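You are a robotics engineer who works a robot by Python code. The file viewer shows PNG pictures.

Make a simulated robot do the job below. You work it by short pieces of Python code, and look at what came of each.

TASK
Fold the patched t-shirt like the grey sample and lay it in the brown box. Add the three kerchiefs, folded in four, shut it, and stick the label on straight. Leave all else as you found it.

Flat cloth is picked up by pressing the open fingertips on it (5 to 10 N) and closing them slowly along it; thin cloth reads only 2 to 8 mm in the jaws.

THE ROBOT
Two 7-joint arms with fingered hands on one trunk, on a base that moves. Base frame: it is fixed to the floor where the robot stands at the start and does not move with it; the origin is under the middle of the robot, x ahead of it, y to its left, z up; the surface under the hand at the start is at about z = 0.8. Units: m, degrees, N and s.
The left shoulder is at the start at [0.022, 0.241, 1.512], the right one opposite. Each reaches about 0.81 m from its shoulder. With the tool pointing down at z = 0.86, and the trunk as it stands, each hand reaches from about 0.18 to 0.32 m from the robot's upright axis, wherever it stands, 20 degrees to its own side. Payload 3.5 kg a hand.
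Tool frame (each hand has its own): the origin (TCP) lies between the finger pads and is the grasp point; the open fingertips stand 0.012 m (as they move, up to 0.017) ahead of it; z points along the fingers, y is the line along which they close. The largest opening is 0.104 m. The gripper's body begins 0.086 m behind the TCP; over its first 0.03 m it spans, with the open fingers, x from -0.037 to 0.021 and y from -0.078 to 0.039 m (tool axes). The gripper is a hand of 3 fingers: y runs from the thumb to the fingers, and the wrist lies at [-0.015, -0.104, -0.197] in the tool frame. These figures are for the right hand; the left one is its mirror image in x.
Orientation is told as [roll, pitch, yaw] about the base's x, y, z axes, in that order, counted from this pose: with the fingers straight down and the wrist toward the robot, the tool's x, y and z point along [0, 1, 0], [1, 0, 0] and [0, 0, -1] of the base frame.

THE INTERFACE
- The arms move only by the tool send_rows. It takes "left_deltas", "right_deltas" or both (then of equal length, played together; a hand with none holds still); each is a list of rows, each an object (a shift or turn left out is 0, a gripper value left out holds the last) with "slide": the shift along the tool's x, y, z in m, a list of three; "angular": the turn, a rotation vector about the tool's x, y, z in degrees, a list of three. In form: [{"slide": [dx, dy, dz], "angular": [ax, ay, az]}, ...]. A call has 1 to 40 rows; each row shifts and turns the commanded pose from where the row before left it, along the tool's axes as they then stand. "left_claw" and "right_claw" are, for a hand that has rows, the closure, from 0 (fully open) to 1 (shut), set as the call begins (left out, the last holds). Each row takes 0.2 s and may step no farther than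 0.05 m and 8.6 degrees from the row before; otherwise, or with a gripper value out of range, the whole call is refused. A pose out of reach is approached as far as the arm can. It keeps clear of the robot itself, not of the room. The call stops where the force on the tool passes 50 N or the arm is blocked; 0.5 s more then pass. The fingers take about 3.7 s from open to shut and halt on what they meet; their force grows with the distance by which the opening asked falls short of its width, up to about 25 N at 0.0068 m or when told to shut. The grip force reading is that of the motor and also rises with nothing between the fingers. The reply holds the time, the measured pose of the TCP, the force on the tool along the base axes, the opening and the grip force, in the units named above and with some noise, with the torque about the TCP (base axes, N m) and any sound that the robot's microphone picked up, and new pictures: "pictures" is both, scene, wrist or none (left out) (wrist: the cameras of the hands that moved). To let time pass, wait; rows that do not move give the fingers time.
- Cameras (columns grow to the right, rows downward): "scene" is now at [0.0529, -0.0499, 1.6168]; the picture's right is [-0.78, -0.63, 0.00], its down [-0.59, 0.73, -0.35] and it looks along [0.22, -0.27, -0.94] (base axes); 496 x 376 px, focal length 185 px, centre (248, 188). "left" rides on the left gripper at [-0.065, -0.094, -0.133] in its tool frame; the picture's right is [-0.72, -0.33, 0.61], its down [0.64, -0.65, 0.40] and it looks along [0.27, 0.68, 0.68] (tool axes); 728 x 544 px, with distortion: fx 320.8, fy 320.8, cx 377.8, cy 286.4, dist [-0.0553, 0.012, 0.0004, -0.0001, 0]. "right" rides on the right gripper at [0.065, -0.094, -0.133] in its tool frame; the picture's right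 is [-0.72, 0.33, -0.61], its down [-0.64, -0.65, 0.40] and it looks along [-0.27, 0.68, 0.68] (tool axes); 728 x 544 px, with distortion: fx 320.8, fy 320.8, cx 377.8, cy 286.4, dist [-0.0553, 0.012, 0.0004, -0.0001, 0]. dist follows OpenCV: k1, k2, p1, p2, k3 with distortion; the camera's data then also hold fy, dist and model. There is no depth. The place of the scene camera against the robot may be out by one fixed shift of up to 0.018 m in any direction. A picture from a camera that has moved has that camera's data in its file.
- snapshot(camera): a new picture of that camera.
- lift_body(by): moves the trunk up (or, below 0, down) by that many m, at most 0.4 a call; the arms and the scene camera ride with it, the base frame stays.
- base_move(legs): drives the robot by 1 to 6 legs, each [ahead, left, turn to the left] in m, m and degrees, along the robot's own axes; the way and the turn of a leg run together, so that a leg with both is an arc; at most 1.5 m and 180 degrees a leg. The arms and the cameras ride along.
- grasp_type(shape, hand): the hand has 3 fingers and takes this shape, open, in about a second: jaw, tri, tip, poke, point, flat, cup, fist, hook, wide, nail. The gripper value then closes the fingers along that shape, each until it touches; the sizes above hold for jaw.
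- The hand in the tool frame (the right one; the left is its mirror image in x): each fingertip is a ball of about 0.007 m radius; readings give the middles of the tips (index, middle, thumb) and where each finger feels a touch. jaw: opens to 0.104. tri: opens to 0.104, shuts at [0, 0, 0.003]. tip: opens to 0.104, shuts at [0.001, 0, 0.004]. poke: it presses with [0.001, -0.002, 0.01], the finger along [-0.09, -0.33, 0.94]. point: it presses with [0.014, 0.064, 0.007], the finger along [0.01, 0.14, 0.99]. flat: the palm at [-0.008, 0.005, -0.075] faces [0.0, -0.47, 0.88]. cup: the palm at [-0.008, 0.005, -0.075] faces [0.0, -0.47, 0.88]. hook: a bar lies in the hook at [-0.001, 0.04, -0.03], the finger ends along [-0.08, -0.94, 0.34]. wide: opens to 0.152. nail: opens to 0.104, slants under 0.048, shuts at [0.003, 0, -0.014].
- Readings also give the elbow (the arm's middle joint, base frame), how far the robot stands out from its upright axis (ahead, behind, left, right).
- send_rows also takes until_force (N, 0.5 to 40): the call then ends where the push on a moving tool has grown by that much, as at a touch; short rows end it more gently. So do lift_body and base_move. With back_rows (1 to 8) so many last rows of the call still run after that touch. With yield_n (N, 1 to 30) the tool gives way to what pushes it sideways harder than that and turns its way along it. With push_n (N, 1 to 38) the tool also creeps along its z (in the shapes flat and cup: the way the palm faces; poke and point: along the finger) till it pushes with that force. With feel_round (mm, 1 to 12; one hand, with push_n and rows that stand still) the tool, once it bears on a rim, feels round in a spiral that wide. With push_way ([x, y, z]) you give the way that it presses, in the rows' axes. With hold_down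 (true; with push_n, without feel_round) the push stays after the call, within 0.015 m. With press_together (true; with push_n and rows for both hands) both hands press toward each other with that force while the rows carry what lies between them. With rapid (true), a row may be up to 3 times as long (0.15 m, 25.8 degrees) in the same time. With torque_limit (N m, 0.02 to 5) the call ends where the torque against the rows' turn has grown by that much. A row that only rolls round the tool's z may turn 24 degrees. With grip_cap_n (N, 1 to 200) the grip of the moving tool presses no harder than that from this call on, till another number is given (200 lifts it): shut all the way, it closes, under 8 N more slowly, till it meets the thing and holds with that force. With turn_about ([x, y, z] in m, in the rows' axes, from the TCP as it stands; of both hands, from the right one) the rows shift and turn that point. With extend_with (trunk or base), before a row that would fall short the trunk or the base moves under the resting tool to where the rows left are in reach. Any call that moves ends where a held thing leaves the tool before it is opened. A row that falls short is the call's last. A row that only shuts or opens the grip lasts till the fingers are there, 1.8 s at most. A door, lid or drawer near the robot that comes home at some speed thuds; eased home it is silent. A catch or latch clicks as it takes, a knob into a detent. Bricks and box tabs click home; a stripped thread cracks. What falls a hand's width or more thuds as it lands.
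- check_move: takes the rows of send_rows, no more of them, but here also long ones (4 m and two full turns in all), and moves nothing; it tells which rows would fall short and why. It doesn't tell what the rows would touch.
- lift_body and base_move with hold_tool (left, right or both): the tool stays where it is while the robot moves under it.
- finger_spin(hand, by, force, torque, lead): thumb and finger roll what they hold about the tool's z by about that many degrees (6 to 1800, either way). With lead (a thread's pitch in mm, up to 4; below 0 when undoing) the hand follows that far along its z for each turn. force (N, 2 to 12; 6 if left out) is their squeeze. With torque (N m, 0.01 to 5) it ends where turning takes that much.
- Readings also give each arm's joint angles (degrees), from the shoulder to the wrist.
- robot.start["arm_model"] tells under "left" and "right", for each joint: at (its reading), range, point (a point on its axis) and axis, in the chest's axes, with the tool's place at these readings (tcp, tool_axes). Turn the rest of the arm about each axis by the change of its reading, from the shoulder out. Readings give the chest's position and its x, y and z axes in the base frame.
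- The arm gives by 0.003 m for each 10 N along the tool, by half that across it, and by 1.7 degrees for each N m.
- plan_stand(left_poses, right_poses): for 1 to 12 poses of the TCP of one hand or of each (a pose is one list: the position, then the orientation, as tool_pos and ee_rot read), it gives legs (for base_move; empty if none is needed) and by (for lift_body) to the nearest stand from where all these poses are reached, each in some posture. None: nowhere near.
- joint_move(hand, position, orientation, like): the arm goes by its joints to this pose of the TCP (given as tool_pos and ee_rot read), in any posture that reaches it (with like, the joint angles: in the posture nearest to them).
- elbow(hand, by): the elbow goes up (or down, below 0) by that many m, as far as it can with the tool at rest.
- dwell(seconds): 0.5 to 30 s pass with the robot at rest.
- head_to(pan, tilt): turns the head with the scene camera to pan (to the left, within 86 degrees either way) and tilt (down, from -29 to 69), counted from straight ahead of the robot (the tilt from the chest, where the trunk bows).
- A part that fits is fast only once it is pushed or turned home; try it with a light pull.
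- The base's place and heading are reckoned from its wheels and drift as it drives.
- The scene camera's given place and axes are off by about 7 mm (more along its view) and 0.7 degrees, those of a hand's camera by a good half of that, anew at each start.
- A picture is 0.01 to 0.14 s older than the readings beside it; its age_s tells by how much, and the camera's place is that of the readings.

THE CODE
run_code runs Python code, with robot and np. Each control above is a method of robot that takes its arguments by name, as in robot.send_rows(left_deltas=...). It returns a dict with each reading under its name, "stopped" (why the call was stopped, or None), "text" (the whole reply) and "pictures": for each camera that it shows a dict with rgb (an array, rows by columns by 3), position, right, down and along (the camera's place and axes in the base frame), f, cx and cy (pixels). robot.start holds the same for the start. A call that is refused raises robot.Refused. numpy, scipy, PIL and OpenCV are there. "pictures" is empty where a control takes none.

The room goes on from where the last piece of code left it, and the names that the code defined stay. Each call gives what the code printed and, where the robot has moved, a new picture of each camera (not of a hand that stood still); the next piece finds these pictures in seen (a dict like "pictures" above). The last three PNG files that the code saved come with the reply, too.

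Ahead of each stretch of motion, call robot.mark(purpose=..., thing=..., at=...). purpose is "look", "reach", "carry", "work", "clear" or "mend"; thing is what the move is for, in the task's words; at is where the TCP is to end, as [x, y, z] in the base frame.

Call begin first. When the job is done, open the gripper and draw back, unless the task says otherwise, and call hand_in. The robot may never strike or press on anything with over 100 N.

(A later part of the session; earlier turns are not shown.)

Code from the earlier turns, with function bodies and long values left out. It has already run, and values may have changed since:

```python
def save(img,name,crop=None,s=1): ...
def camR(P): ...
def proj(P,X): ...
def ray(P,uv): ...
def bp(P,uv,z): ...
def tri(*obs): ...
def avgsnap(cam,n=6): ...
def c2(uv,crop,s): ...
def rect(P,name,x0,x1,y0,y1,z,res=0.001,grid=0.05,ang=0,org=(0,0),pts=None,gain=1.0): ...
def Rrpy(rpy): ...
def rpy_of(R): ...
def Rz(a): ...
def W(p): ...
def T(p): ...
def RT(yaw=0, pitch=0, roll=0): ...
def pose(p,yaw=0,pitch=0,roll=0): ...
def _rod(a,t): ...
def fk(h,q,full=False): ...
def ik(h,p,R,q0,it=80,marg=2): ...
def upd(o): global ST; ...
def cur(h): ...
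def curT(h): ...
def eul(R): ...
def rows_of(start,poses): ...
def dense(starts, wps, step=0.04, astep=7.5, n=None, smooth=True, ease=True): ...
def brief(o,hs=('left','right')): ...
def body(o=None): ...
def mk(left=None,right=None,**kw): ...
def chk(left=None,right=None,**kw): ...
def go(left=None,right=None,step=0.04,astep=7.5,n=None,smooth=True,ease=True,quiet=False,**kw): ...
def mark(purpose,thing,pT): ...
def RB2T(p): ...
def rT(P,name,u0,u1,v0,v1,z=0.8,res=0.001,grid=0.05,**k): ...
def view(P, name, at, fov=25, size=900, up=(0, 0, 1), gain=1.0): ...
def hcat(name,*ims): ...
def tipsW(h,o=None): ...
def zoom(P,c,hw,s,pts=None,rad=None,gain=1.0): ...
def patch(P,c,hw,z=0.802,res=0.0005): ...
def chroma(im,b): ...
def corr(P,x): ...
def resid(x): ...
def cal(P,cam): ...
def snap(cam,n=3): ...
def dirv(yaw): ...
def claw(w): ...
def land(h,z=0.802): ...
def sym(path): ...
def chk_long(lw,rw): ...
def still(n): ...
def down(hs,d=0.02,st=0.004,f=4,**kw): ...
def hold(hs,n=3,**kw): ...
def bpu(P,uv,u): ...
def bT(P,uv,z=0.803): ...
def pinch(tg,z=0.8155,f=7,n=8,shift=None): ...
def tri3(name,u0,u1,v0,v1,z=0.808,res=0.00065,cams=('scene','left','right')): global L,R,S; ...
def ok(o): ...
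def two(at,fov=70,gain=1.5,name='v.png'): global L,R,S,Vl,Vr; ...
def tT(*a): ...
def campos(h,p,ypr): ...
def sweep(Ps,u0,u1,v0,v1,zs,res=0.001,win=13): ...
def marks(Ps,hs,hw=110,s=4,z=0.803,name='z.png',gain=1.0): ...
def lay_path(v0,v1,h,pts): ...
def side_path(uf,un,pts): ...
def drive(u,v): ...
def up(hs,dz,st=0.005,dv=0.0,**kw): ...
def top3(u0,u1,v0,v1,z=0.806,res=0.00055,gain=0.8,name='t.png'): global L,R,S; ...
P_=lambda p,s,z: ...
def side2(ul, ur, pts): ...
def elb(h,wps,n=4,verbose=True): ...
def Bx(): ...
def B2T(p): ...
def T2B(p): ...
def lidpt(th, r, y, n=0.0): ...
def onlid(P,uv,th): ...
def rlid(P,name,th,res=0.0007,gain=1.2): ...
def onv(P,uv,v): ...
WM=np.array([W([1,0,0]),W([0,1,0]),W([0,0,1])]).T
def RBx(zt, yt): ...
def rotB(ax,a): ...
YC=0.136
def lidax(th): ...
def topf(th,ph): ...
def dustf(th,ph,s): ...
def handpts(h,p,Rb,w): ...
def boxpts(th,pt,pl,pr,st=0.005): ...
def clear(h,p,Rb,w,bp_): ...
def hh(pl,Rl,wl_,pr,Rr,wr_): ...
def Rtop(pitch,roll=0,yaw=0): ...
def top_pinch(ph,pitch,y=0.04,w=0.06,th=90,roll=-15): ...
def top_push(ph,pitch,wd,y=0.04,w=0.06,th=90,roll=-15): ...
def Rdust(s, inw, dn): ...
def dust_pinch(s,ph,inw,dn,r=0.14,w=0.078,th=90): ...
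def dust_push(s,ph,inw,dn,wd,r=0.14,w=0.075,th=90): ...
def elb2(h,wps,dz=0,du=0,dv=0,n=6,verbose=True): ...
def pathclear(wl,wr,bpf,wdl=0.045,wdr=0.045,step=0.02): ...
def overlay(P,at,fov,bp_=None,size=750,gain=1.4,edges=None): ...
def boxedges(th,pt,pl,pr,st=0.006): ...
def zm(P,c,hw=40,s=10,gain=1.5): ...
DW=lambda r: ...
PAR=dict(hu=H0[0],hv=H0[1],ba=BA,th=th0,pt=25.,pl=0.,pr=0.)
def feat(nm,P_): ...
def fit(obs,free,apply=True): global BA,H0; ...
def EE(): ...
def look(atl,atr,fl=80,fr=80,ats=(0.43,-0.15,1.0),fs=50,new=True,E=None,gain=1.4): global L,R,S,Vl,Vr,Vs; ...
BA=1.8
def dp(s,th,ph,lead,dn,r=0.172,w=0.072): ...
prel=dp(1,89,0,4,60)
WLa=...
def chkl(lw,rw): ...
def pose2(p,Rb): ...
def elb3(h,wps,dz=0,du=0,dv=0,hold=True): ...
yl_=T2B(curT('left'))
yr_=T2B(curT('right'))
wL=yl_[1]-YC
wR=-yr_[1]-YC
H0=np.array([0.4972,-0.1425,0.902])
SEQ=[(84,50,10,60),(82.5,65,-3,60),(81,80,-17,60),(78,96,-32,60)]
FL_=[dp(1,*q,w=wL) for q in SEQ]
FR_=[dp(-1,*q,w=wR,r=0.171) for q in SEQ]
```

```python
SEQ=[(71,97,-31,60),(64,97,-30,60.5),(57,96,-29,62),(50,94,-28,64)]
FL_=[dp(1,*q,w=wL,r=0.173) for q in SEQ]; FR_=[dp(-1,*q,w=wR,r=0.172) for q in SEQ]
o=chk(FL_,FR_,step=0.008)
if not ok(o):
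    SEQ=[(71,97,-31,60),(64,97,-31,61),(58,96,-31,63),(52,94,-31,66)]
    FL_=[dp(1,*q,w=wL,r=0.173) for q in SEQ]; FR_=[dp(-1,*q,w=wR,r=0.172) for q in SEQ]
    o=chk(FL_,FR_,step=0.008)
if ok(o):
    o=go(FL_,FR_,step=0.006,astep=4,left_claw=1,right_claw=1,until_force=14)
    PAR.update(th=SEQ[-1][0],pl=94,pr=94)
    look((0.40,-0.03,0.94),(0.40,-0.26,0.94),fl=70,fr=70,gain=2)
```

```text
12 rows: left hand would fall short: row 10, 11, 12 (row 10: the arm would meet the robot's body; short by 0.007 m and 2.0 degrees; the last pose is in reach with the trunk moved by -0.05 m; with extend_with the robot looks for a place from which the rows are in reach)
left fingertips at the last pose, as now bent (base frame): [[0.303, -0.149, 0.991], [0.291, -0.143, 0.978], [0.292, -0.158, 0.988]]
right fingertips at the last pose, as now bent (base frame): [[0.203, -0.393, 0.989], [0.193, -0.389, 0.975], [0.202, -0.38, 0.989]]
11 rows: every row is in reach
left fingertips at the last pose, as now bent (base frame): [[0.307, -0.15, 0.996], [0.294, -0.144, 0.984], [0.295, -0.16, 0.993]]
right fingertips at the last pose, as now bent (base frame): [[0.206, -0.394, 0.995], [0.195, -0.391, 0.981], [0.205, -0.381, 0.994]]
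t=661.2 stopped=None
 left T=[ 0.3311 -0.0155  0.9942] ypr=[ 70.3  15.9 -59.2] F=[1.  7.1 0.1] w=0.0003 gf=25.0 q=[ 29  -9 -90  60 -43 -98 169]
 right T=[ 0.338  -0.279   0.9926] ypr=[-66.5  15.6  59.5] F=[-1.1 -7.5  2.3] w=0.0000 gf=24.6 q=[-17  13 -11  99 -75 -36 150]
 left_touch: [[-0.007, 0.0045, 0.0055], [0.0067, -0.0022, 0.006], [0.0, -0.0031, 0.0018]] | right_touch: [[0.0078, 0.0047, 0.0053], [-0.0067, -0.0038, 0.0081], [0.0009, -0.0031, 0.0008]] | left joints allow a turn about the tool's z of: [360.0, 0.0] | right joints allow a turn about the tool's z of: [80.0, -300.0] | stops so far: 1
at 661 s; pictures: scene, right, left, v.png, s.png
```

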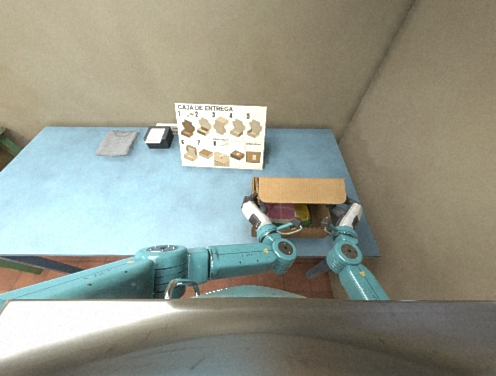

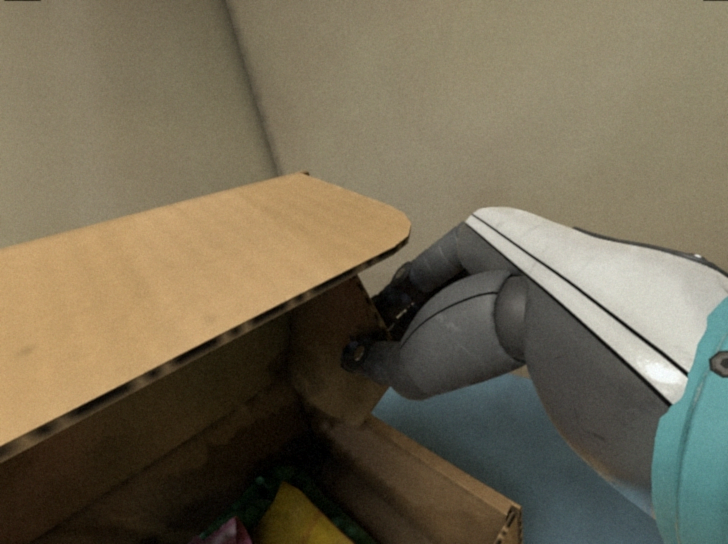

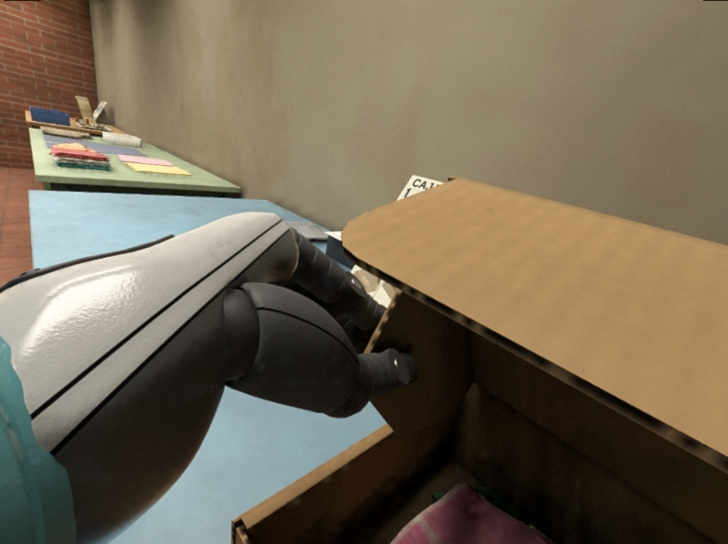

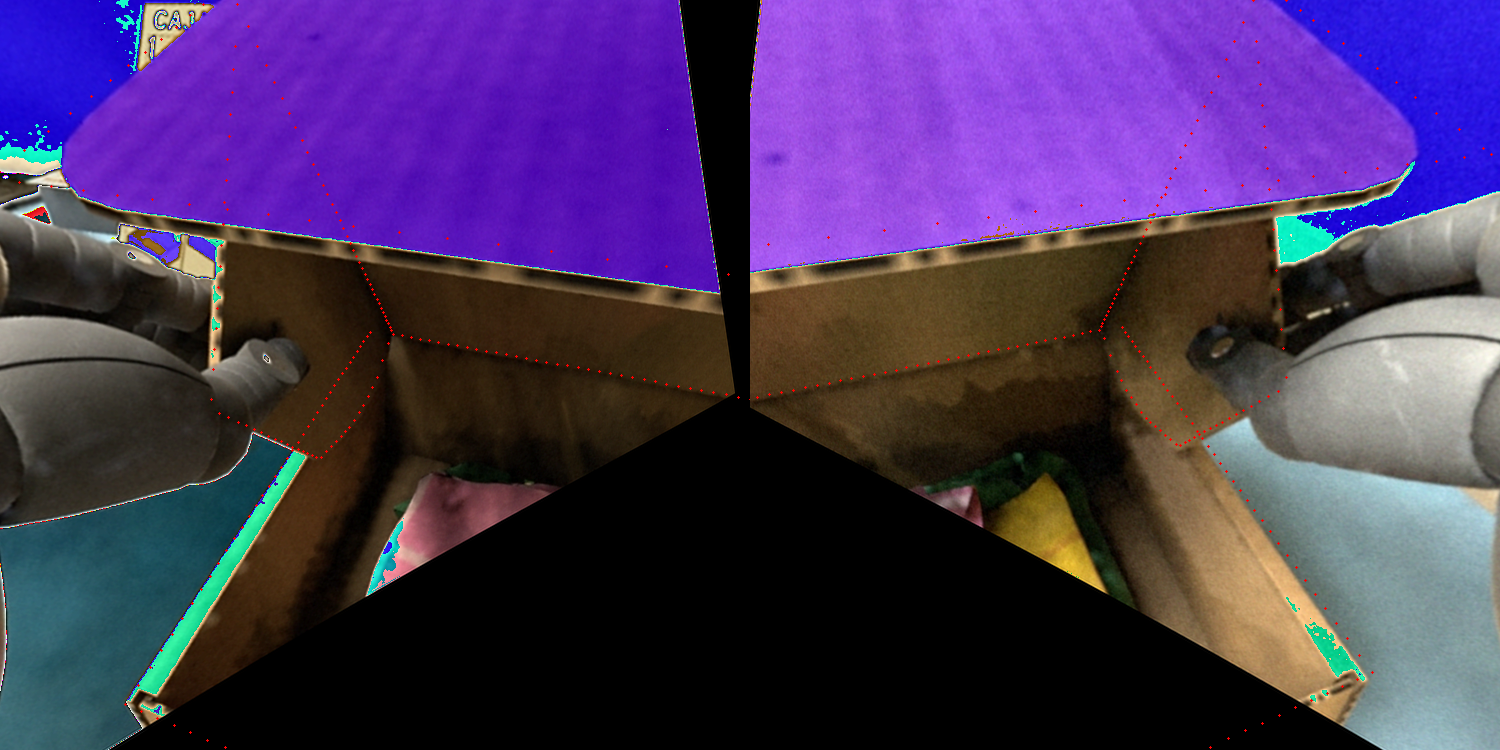

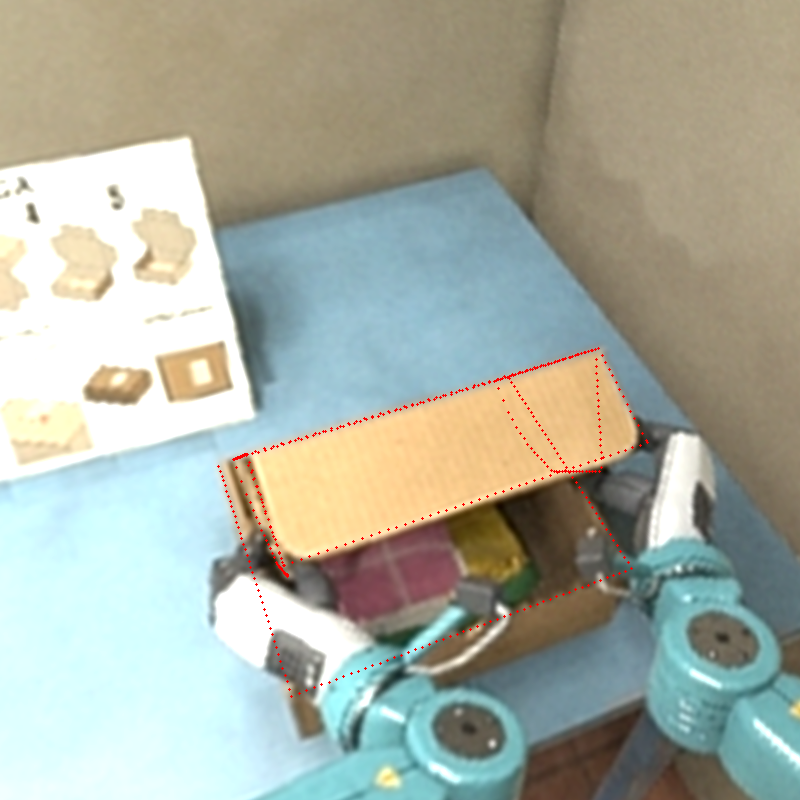

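```python
PAR.update(pt=71)
def lid_press(th,r=0.205,y=0.06,gap=0.0,yaw=-75,pitch=0,h='left'):
    e,nn=lidax(th); Rb=RT(BA+yaw,pitch,0); m=-1 if h=='left' else 1
    tips=np.array([[0.006*m,0.007,0.004],[-0.011*m,0.007,0.004],[0,-0.008,0.003]])@(Bx().T@WM.T@Rb).T
    k=np.argmax(tips@nn); return (B2T(e*r+[0,y,0]-nn*(0.0085+gap)-tips[k]),Rb)
A_l=dp(1,52,89,-30,66,w=wL,r=0.173); A_r=dp(-1,52,89,-22,64,w=wR,r=0.172)
def off(pR,d,rz=0,s=1): return (pR[0]+Bx()@np.array(d),Rz(rz)@pR[1])
WLb=[A_l,off(A_l,[-0.028,0.006,0.003],-10),off(A_l,[-0.04,0.045,0.012],-25),(B2T([-0.195,0.21,0.17]),RT(15,15,-40)),(B2T([-0.14,0.15,0.235]),RT(-35,5,-15)),lid_press(52,gap=0.025),lid_press(52,gap=0.004)]
for p,Rb in WLb: print(np.round(T2B(p),3),np.round(eul(Rb)),clear('left',p,Rb,0.03,boxpts(52,71,88,88)))
pathclear(WLb[1:],None,boxpts(52,71,88,88),wdl=0.03,wdr=0.003)
elb2('left',WLb); chkl(WLb,[A_r]*len(WLb));
```

```text
[-0.162  0.137  0.093] [ 66.  18. -58.] {'lid': (0.049, 0), 'top': (0.021, 6), 'dl': (0.008, 0), 'dr': (0.21, 9), 'rim': (0.08, 4)}
[-0.19   0.143  0.096] [ 56.  18. -58.] {'lid': (0.068, 0), 'top': (0.04, 1), 'dl': (0.01, 0), 'dr': (0.256, 4), 'rim': (0.081, 4)}
[-0.202  0.182  0.105] [ 41.  18. -58.] {'lid': (0.085, 0), 'top': (0.058, 4), 'dl': (0.032, 4), 'dr': (0.301, 4), 'rim': (0.091, 4)}
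[-0.195  0.21   0.17 ] [ 15.  15. -40.] {'lid': (0.072, 0), 'top': (0.061, 4), 'dl': (0.07, 0), 'dr': (0.339, 0), 'rim': (0.164, 4)}
[-0.14   0.15   0.235] [-35.   5. -15.] {'lid': (0.049, 0), 'top': (0.047, 0), 'dl': (0.054, 2), 'dr': (0.267, 0), 'rim': (0.223, 2)}
[-0.096  0.068  0.186] [-73.  -0.   0.] {'lid': (0.026, 4), 'top': (0.033, 4), 'dl': (0.047, 4), 'dr': (0.165, 0), 'rim': (0.183, 4)}
[-0.112  0.068  0.173] [-73.  -0.   0.] {'lid': (0.005, 4), 'top': (0.014, 4), 'dl': (0.033, 4), 'dr': (0.159, 0), 'rim': (0.171, 4)}
23 rows {('left', 'lid'): (0.005, 4, 22), ('left', 'top'): (0.014, 4, 22), ('left', 'dl'): (0.004, 0, 0), ('right', 'top'): (0.018, 6, 0), ('right', 'dr'): (-0.004, 0, 0)}
[ 0.331 -0.01   0.995] elbow [0.058 0.191 1.161] wrist [ 0.119 -0.058  1.049] q [ 30  -6 -92  64 -43 -97 166] err 0.0
[ 0.302 -0.005  0.998] elbow [0.057 0.243 1.156] wrist [ 0.085 -0.016  1.052] q [ 30   4 -97  79 -46 -95 164] err 0.0002
[0.289 0.033 1.007] elbow [0.067 0.334 1.178] wrist [0.077 0.079 1.061] q [  36   22 -104   97  -48  -85  164] err 0.0
[0.296 0.061 1.072] elbow [0.105 0.423 1.273] wrist [0.127 0.159 1.182] q [  56   40 -106  122  -22  -66  139] err 0.0
[0.353 0.003 1.137] elbow [0.196 0.327 1.483] wrist [0.292 0.126 1.314] q [ 107   18 -132  102   43  -16   92] err 0.0
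[ 0.399 -0.077  1.088] elbow [0.207 0.179 1.441] wrist [0.383 0.027 1.285] q [ 100  -11 -145   58   -1   24  117] err 0.0001
[ 0.383 -0.078  1.075] elbow [0.208 0.182 1.443] wrist [0.367 0.027 1.272] q [ 100  -11 -145   63   -1   19  116] err 0.0
every row is in reach
at 661 s; pictures: scene
```

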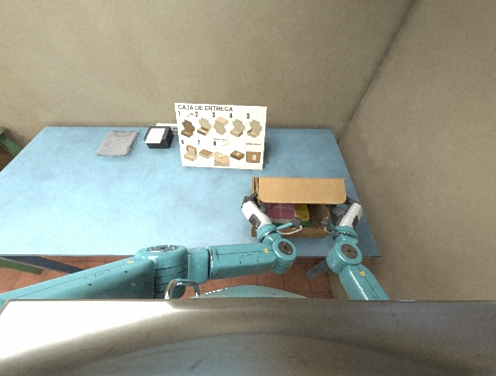

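```python
YAWL=-45
WLb=[A_l,off(A_l,[-0.028,0.006,0.003],-10),off(A_l,[-0.04,0.045,0.012],-25),(B2T([-0.195,0.21,0.17]),RT(15,15,-40)),(B2T([-0.145,0.155,0.232]),RT(-25,5,-15)),lid_press(52,gap=0.025,yaw=YAWL),lid_press(52,gap=0.004,yaw=YAWL)]
elb2('left',WLb[3:]+[lid_press(t,yaw=YAWL) for t in (40,28,12,0)])
mark('clear',"brown box's left lid flap",WLb[2][0])
c28=claw(0.028)
o=go([A_l],[A_r],n=6,left_claw=c28,right_claw=1,grip_cap_n=7)
PAR.update(pl=88,pr=89)
look((0.40,-0.03,0.94),(0.40,-0.26,0.94),fl=70,fr=70,gain=1.9)
```

```text
[0.296 0.061 1.072] elbow [0.094 0.425 1.262] wrist [0.127 0.159 1.182] q [  52   41 -101  122  -23  -64  136] err 0.0001
[0.347 0.008 1.134] elbow [0.19  0.363 1.424] wrist [0.266 0.118 1.311] q [  94   26 -115  107   41  -37   88] err 0.0001
[ 0.401 -0.091  1.087] elbow [0.211 0.199 1.426] wrist [ 0.335 -0.009  1.284] q [  95   -6 -127   69   78  -26   47] err 0.0002
[ 0.385 -0.092  1.074] elbow [0.212 0.2   1.424] wrist [ 0.319 -0.009  1.272] q [  95   -6 -128   72   70  -26   56] err 0.0001
[ 0.35  -0.093  1.043] elbow [0.212 0.206 1.403] wrist [ 0.284 -0.01   1.241] q [  91   -5 -127   79   53  -30   71] err 0.0003
[ 0.324 -0.094  1.009] elbow [0.209 0.208 1.372] wrist [ 0.258 -0.011  1.206] q [  85   -4 -127   80   43  -33   77] err 0.0001
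[ 0.302 -0.094  0.956] elbow [0.197 0.204 1.327] wrist [ 0.237 -0.012  1.153] q [  76   -5 -127   76   33  -34   81] err 0.0001
[ 0.289 -0.08   0.914] elbow [0.185 0.211 1.294] wrist [0.223 0.003 1.112] q [  69   -4 -128   73   25  -33   83] err 0.0001
t=662.8 stopped=None
 left T=[ 0.3313 -0.0138  0.9928] ypr=[ 65.1  18.4 -57.3] F=[ 1.9  2.2 -3.7] w=0.0336 gf=0.0 q=[ 29  -5 -91  65 -45 -95 165]
 right T=[ 0.3387 -0.2803  0.992 ] ypr=[-68.8  14.1  61.1] F=[ 0.2 -0.4  1.8] w=0.0000 gf=7.1 q=[-17  11 -10  98 -76 -36 153]
 left_touch: [[-0.0093, 0.0213, 0.0043], -, -] | right_touch: [[0.0084, 0.0016, 0.0049], -, [0.0001, -0.0043, 0.0017]] | left joints allow a turn about the tool's z of: [360.0, -10.0] | right joints allow a turn about the tool's z of: [80.0, -290.0] | stops so far: 1
at 664 s; pictures: scene, left, v.png, s.png
```

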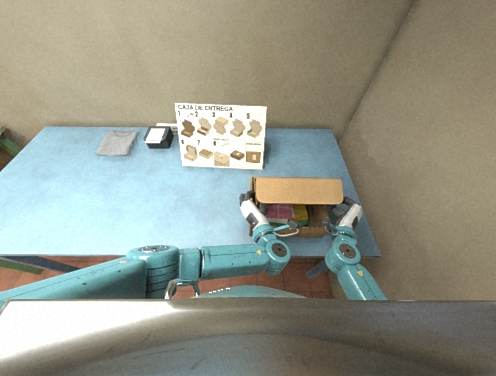

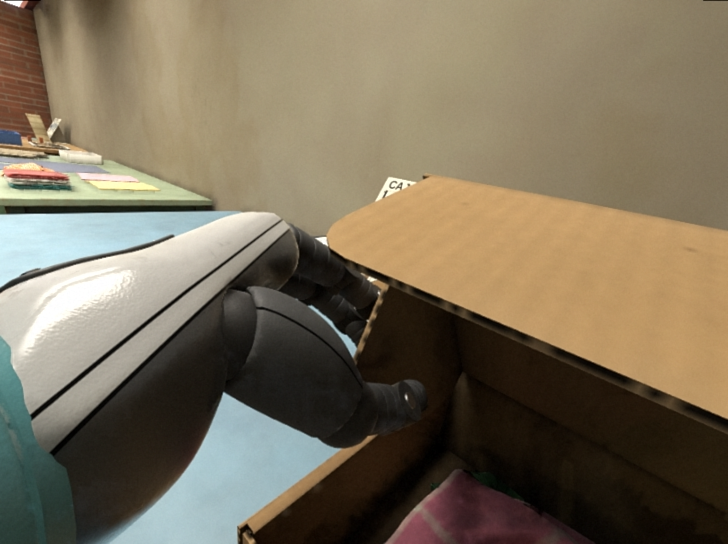

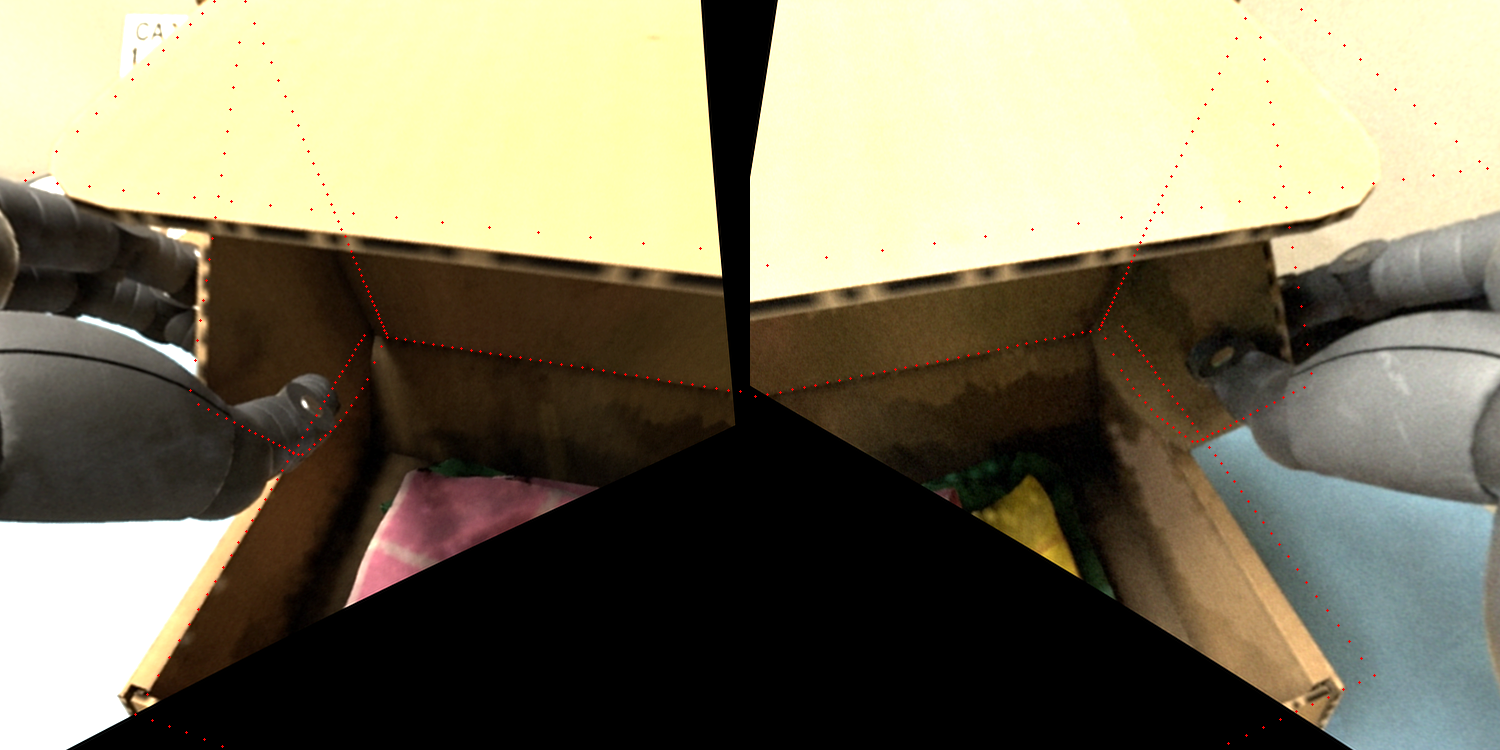

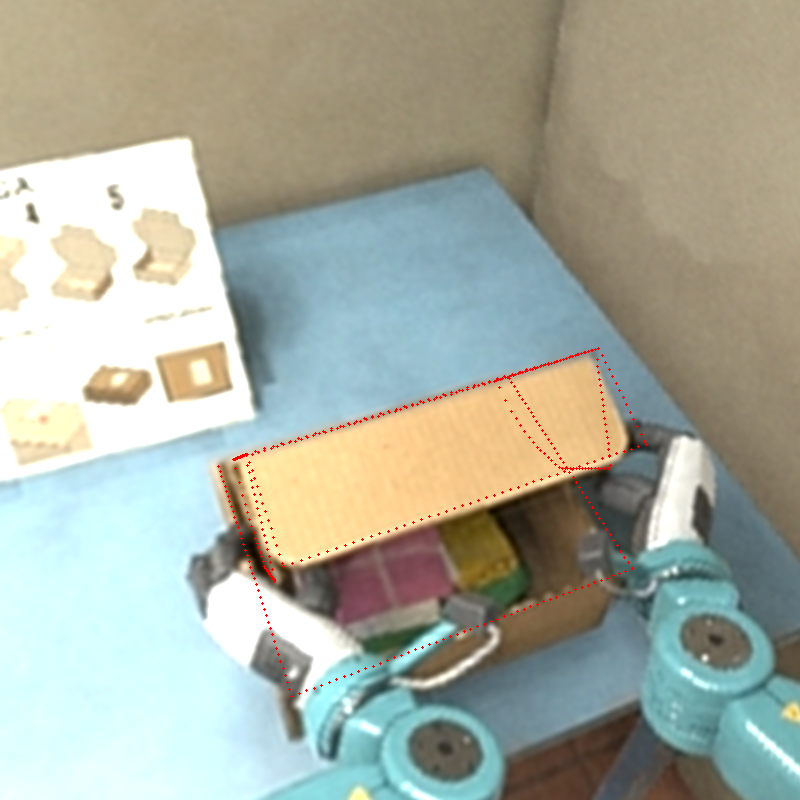

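```python
H0=np.array([0.4965,-0.1365,0.902]); PAR.update(hu=H0[0],hv=H0[1],ba=1.5,th=51.5); BA=1.5
A0=(curT('left'),cur('left')[1])
WLb=[off(A0,[-0.016,0.010,0.001],-4),off(A0,[-0.034,0.022,0.004],-13),off(A0,[-0.042,0.06,0.018],-28),(B2T([-0.2,0.215,0.15]),RT(22,16,-45))]
pathclear(WLb,None,boxpts(51.5,72,87,88),wdl=0.033,wdr=0.003); o=chk(WLb,None,step=0.012)
if ok(o):
    o=go(WLb,None,step=0.013,left_claw=c28)
    look((0.38,-0.03,0.96),(0.40,-0.26,0.94),fl=70,fr=70,gain=1.3)
```

```text
7 rows {('left', 'top'): (0.026, 1, 0), ('left', 'dl'): (0.004, 0, 0), ('right', 'top'): (0.023, 6, 0), ('right', 'dr'): (-0.001, 0, 0)}
11 rows: every row is in reach
left fingertips at the last pose, as now bent (base frame): [[0.315, -0.058, 1.059], [0.319, -0.046, 1.048], [0.275, -0.052, 1.044]]
t=666.2 stopped=None
 left T=[0.2905 0.0724 1.0528] ypr=[ 21.8  16.1 -45. ] F=[ 2.1 -0.7 -2.3] w=0.0294 gf=0.1 q=[ 42  41 -97 118 -34 -65 142]
 right_touch: [[0.0081, 0.0023, 0.0048], -, [0.0008, -0.0047, 0.0029]] | left joints allow a turn about the tool's z of: [170.0, -130.0] | stops so far: 1
at 666 s; pictures: scene, left, v.png, s.png
```

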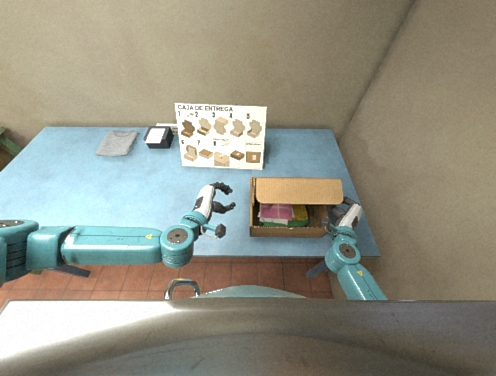

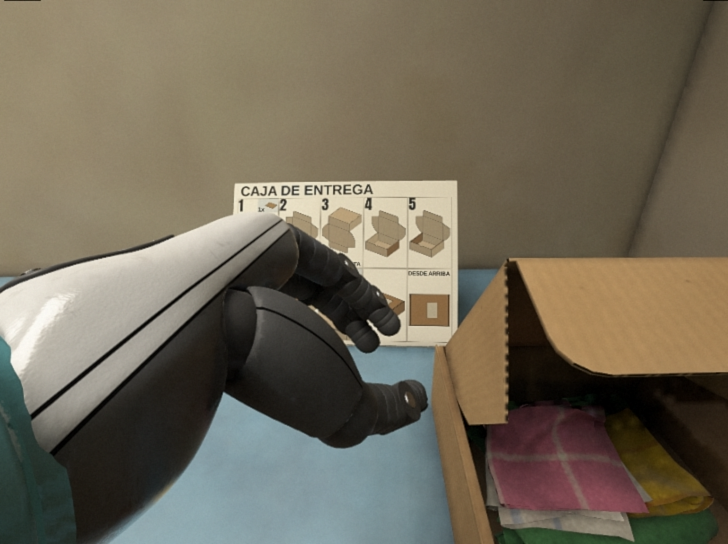

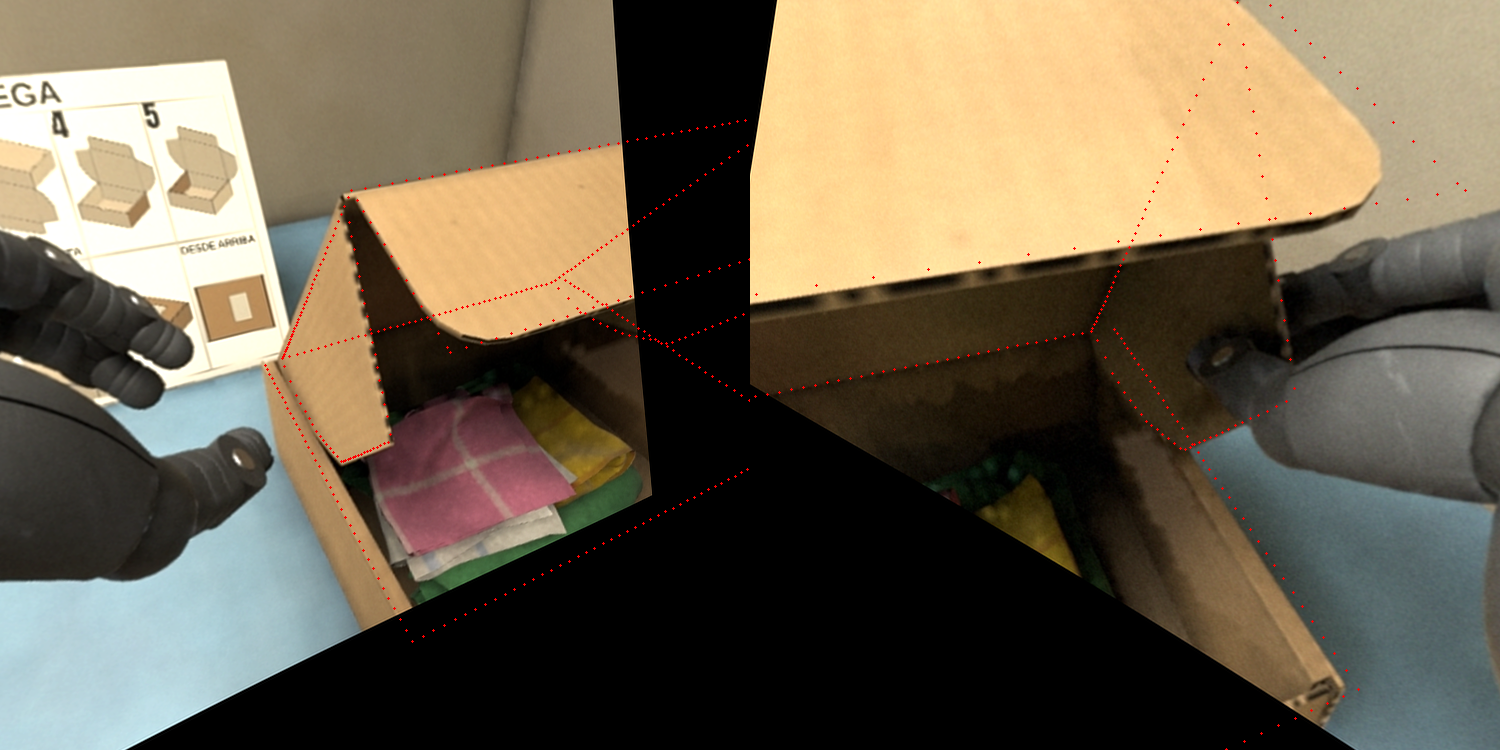

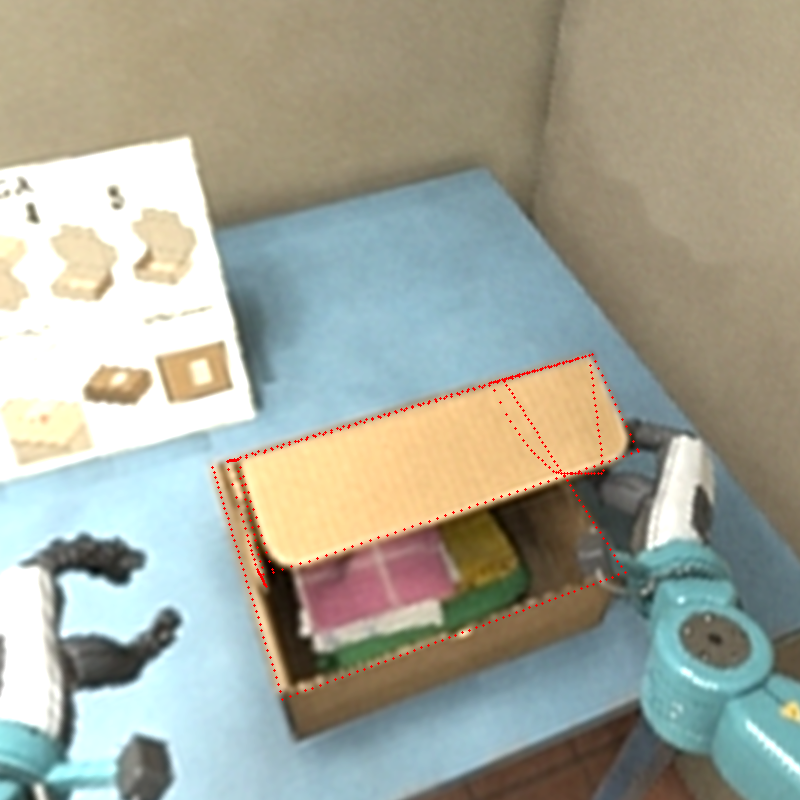

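```python
pl0=lid_press(51.5,gap=0.0015,yaw=YAWL,y=0.07)
mark('reach',"brown box's lid",pl0[0])
WLb=[(B2T([-0.15,0.17,0.225]),RT(-18,7,-20)),lid_press(51.5,gap=0.028,yaw=YAWL,y=0.08),lid_press(51.5,gap=0.012,yaw=YAWL,y=0.07),pl0]
pathclear(WLb,None,boxpts(51.5,72,87,88),wdl=0.01,wdr=0.003); o=chk(WLb,None,step=0.025)
if ok(o):
    o=go(WLb,None,step=0.022,left_claw=1)
    look((0.38,-0.08,1.05),(0.40,-0.26,0.94),fl=70,fr=70,gain=1.3)
```

```text
14 rows {('left', 'lid'): (0.001, 4, 13), ('left', 'top'): (0.004, 4, 13), ('left', 'dl'): (0.032, 4, 8), ('right', 'top'): (0.024, 6, 0), ('right', 'dr'): (-0.0, 0, 0)}
13 rows: every row is in reach
left fingertips at the last pose, as now bent (base frame): [[0.322, -0.244, 1.067], [0.338, -0.237, 1.067], [0.311, -0.202, 1.068]]
t=669.5 stopped=None
 left T=[ 0.3816 -0.0749  1.071 ] ypr=[-43.3  -0.   -0.2] F=[0.3 0.3 0.7] w=0.0000 gf=2.7 q=[  88    2 -117   76   62  -34   51]
 right_touch: [[0.008, 0.0021, 0.0051], -, [0.0002, -0.0038, 0.0017]] | left joints allow a turn about the tool's z of: [10.0, -80.0] | stops so far: 1
at 670 s; pictures: scene, left, v.png, s.png
```

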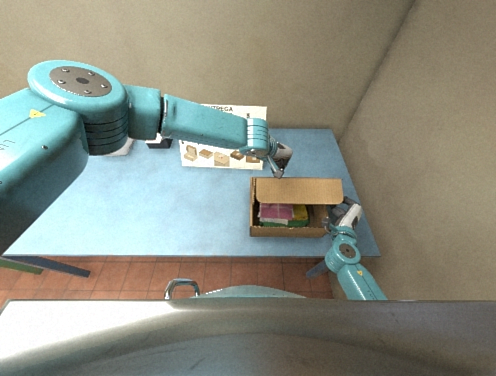

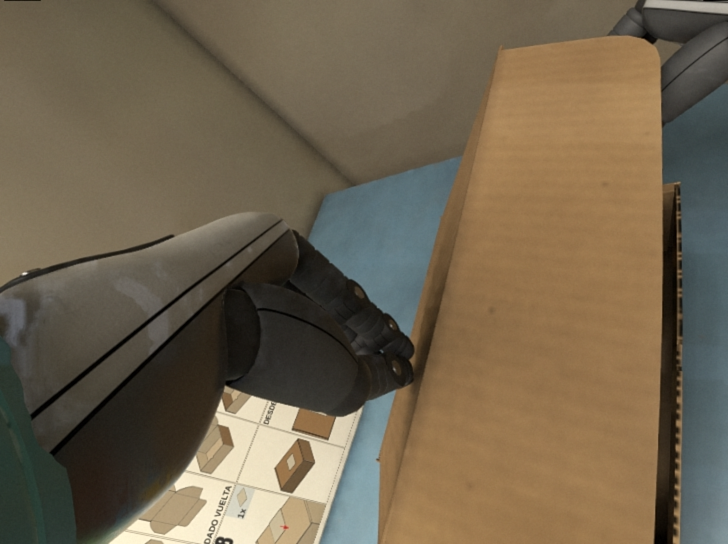

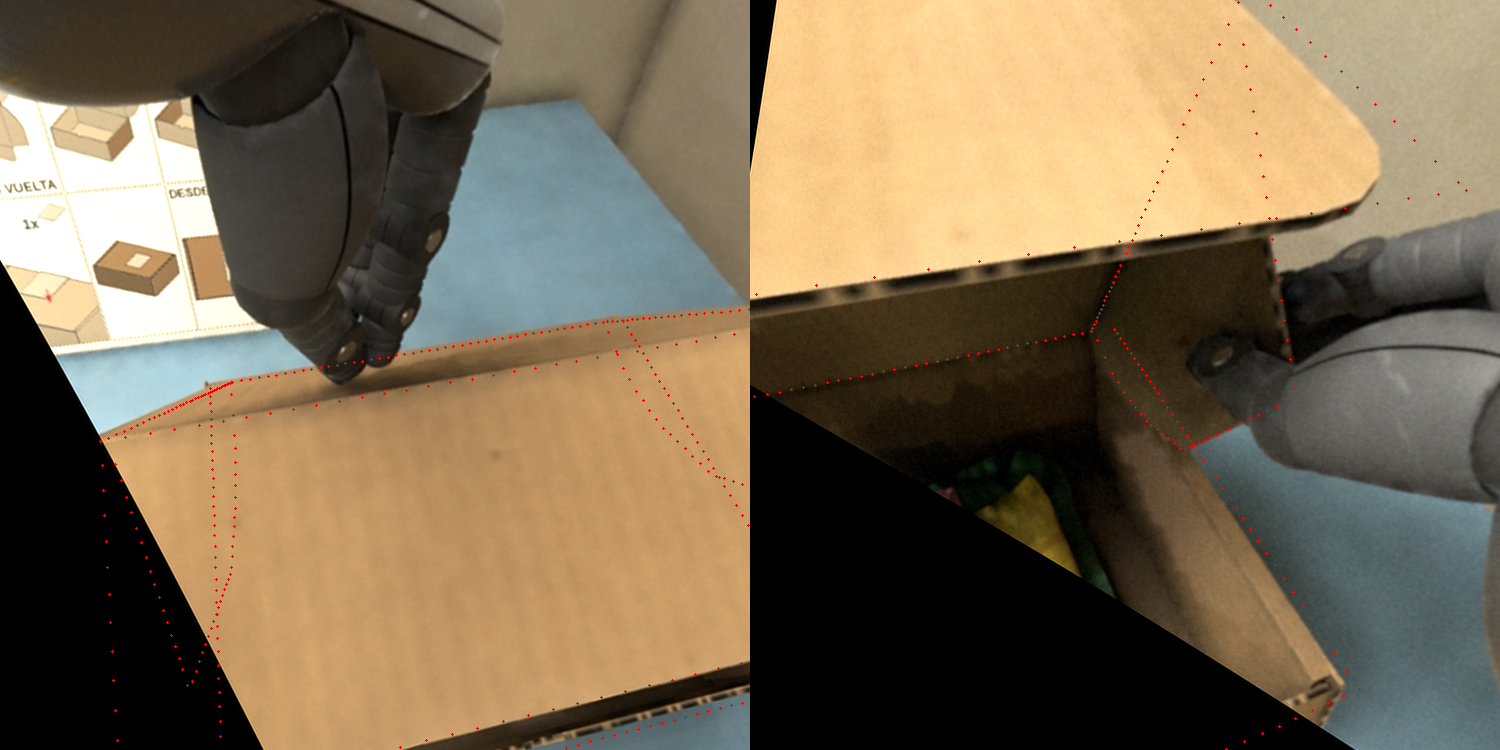

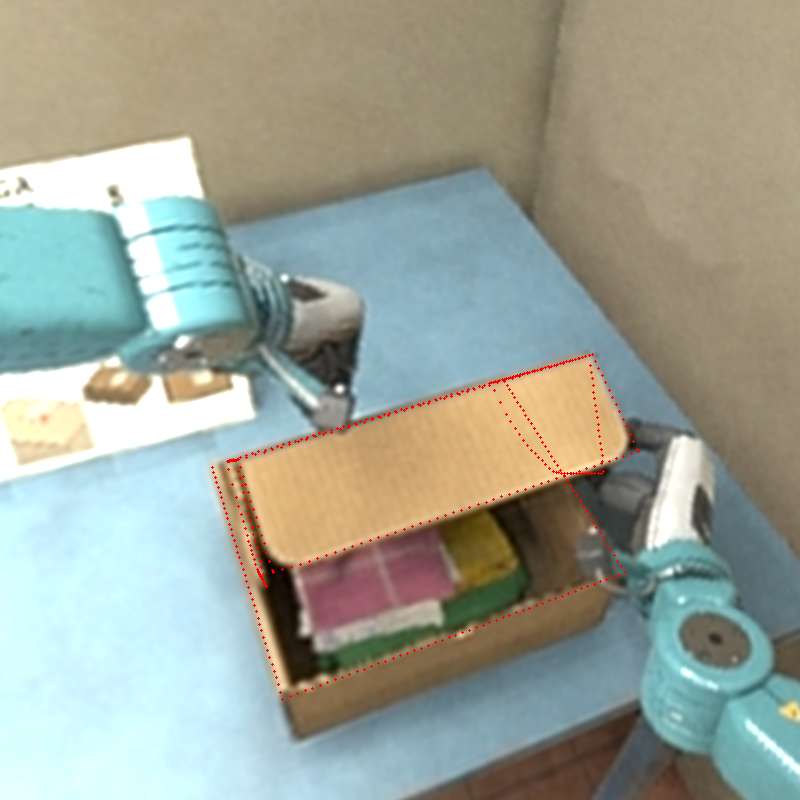

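```python
def flap_push(th,ph,w=0.048,y=-0.04,gap=0.0,yaw=40,pitch=45):
    c,d,no=topf(th,ph); Rb=RT(BA+yaw,pitch,0)
    tips=np.array([[0.006,0.007,0.004],[-0.011,0.007,0.004],[0,-0.008,0.003]])@(Bx().T@WM.T@Rb).T
    k=np.argmin(tips@no); return (B2T(c+d*w+[0,y,0]+no*(0.0085+gap)-tips[k]),Rb)
B0=(curT('right'),cur('right')[1])
WRa=[off(B0,[0,-0.003,0],0),off(B0,[-0.016,-0.013,0.001],4),off(B0,[-0.036,-0.025,0.004],13),off(B0,[-0.055,-0.05,0.012],28)]
WRb=[(B2T([-0.275,-0.17,0.11]),RT(0,30,35)),(B2T([-0.295,-0.09,0.11]),RT(32,42,8)),flap_push(29,71,gap=0.02),flap_push(29,71,gap=0.003)]
WRc=[flap_push(28,85),flap_push(27,96),flap_push(26,104)]
for (p,Rb),st in zip(WRa+WRb+WRc,[(51.5,72)]*4+[(42,72),(32,72),(29,71),(29,71),(28,85),(27,96),(26,104)]):
    print(np.round(T2B(p),3),np.round(eul(Rb)),clear('right',p,Rb,0.03 if st[0]>45 else 0.0,boxpts(*st,88,88)),hh(*lid_press(st[0],yaw=YAWL,y=0.07),0,p,Rb,0))
elb2('right',WRa+WRb+WRc)
LW=[lid_press(t,yaw=YAWL,y=0.07) for t in (51.5,51.5,51.5,51.5,42,32,29,29,28,27,26)]
chkl(LW,WRa+WRb+WRc);
```

```text
[-0.161 -0.143  0.089] [-69.  14.  61.] {'lid': (0.054, 0), 'top': (0.026, 6), 'dl': (0.211, 9), 'dr': (0.01, 4), 'rim': (0.077, 4)} 0.149
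[-0.177 -0.153  0.09 ] [-65.  14.  61.] {'lid': (0.067, 0), 'top': (0.04, 5), 'dl': (0.238, 9), 'dr': (-0.0, 4), 'rim': (0.077, 4)} 0.17
[-0.197 -0.165  0.093] [-56.  14.  61.] {'lid': (0.083, 0), 'top': (0.048, 4), 'dl': (0.277, 4), 'dr': (0.012, 4), 'rim': (0.079, 4)} 0.205
[-0.216 -0.19   0.101] [-41.  14.  61.] {'lid': (0.1, 0), 'top': (0.064, 4), 'dl': (0.309, 4), 'dr': (0.046, 4), 'rim': (0.091, 4)} 0.251
[-0.275 -0.17   0.11 ] [ 0. 30. 35.] {'lid': (0.097, 0), 'top': (0.032, 0), 'dl': (0.305, 0), 'dr': (0.077, 2), 'rim': (0.105, 2)} 0.238
[-0.295 -0.09   0.11 ] [32. 42.  8.] {'lid': (0.08, 2), 'top': (0.038, 2), 'dl': (0.231, 0), 'dr': (0.09, 2), 'rim': (0.113, 2)} 0.164
[-0.272 -0.037  0.1  ] [41. 45.  0.] {'lid': (0.051, 2), 'top': (0.022, 2), 'dl': (0.171, 0), 'dr': (0.105, 2), 'rim': (0.093, 4)} 0.116
[-0.26  -0.037  0.087] [41. 45.  0.] {'lid': (0.04, 2), 'top': (0.005, 2), 'dl': (0.167, 0), 'dr': (0.096, 2), 'rim': (0.077, 4)} 0.108
[-0.252 -0.037  0.072] [41. 45.  0.] {'lid': (0.031, 2), 'top': (0.002, 2), 'dl': (0.164, 0), 'dr': (0.088, 3), 'rim': (0.06, 4)} 0.104
[-0.246 -0.037  0.062] [41. 45.  0.] {'lid': (0.023, 2), 'top': (0.002, 2), 'dl': (0.162, 0), 'dr': (0.082, 3), 'rim': (0.049, 4)} 0.099
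[-0.241 -0.037  0.055] [41. 45.  0.] {'lid': (0.017, 2), 'top': (0.002, 2), 'dl': (0.161, 0), 'dr': (0.077, 3), 'rim': (0.041, 4)} 0.096
[ 0.339 -0.284  0.991] elbow [-0.132 -0.297  1.131] wrist [ 0.127 -0.236  1.046] q [-17  12 -10  98 -76 -36 153] err 0.0
[ 0.323 -0.294  0.992] elbow [-0.148 -0.32   1.141] wrist [ 0.109 -0.262  1.047] q [-21  16  -9 100 -76 -32 156] err 0.0001
[ 0.304 -0.307  0.995] elbow [-0.164 -0.361  1.162] wrist [ 0.087 -0.308  1.05 ] q [-26  24  -7 102 -80 -23 166] err 0.0
[ 0.285 -0.332  1.003] elbow [-0.176 -0.308  1.147] wrist [ 0.076 -0.39   1.058] q [-26  11  20  99 -74  21 149] err 0.0
[ 0.226 -0.314  1.012] elbow [-0.194 -0.348  1.168] wrist [ 0.059 -0.439  1.092] q [-31  18  25 103 -73  44 121] err 0.0
[ 0.204 -0.234  1.012] elbow [-0.209 -0.308  1.162] wrist [ 0.051 -0.38   1.086] q [-33  10  20 109 -76  51  91] err 0.0
[ 0.226 -0.18   1.002] elbow [-0.188 -0.283  1.147] wrist [ 0.076 -0.333  1.068] q [-28   6  14 106 -79  50  83] err 0.0002
[ 0.237 -0.18   0.989] elbow [-0.174 -0.282  1.141] wrist [ 0.088 -0.333  1.055] q [-25   6  13 102 -79  51  81] err 0.0
[ 0.246 -0.18   0.974] elbow [-0.161 -0.279  1.136] wrist [ 0.096 -0.332  1.039] q [-22   6  13  97 -78  51  78] err 0.0
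[ 0.252 -0.179  0.964] elbow [-0.152 -0.277  1.133] wrist [ 0.102 -0.332  1.03 ] q [-21   6  13  94 -77  52  76] err 0.0
[ 0.257 -0.179  0.957] elbow [-0.145 -0.276  1.131] wrist [ 0.107 -0.332  1.023] q [-19   5  13  91 -77  52  75] err 0.0
every row is in reach
at 670 s; pictures: scene
```

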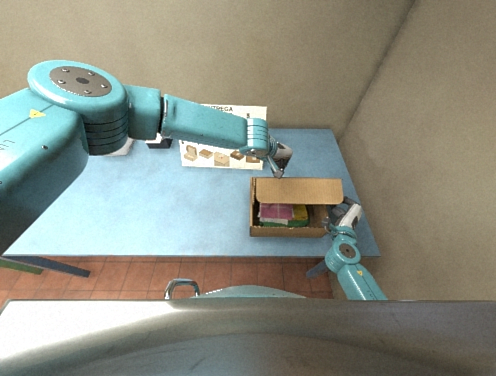

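```python
mark('clear',"brown box's right lid flap",WRa[-1][0])
o=go(None,[off(B0,[0,-0.002,0],0)],n=5,right_claw=claw(0.03))
WRa=[off(B0,[-0.018,-0.008,0.001],4),off(B0,[-0.04,-0.02,0.004],13),off(B0,[-0.058,-0.045,0.012],28)]
if not o['stopped']:
    o=go(None,WRa,step=0.013,right_claw=claw(0.03)); brief(o,['left'])
look((0.38,-0.08,1.0),(0.36,-0.22,0.97),fl=90,fr=80,gain=1.3)
```

```text
t=672.0 stopped=None
 right T=[ 0.3396 -0.2826  0.9907] ypr=[-68.5  14.2  60.9] F=[-0.3  0.3 -1.2] w=0.0314 gf=0.0 q=[-17  12 -10  98 -76 -36 153]
 right joints allow a turn about the tool's z of: [90.0, -290.0] | stops so far: 1
t=673.9 stopped=None
 right T=[ 0.2814 -0.3272  1.0028] ypr=[-40.5  14.2  61.1] F=[ 0.   0.4 -0.8] w=0.0314 gf=0.1 q=[-27  12  18 100 -70  18 146]
 right joints allow a turn about the tool's z of: [0.0, -360.0] | stops so far: 1
t=673.9 stopped=None
 left T=[ 0.3819 -0.075   1.0712] ypr=[-43.4  -0.   -0.2] F=[-0.2 -0.3  1.5] w=0.0000 gf=3.2 q=[  88    2 -117   76   62  -34   51]
 right joints allow a turn about the tool's z of: [0.0, -360.0] | stops so far: 1
at 674 s; pictures: scene, right, v.png, s.png
```

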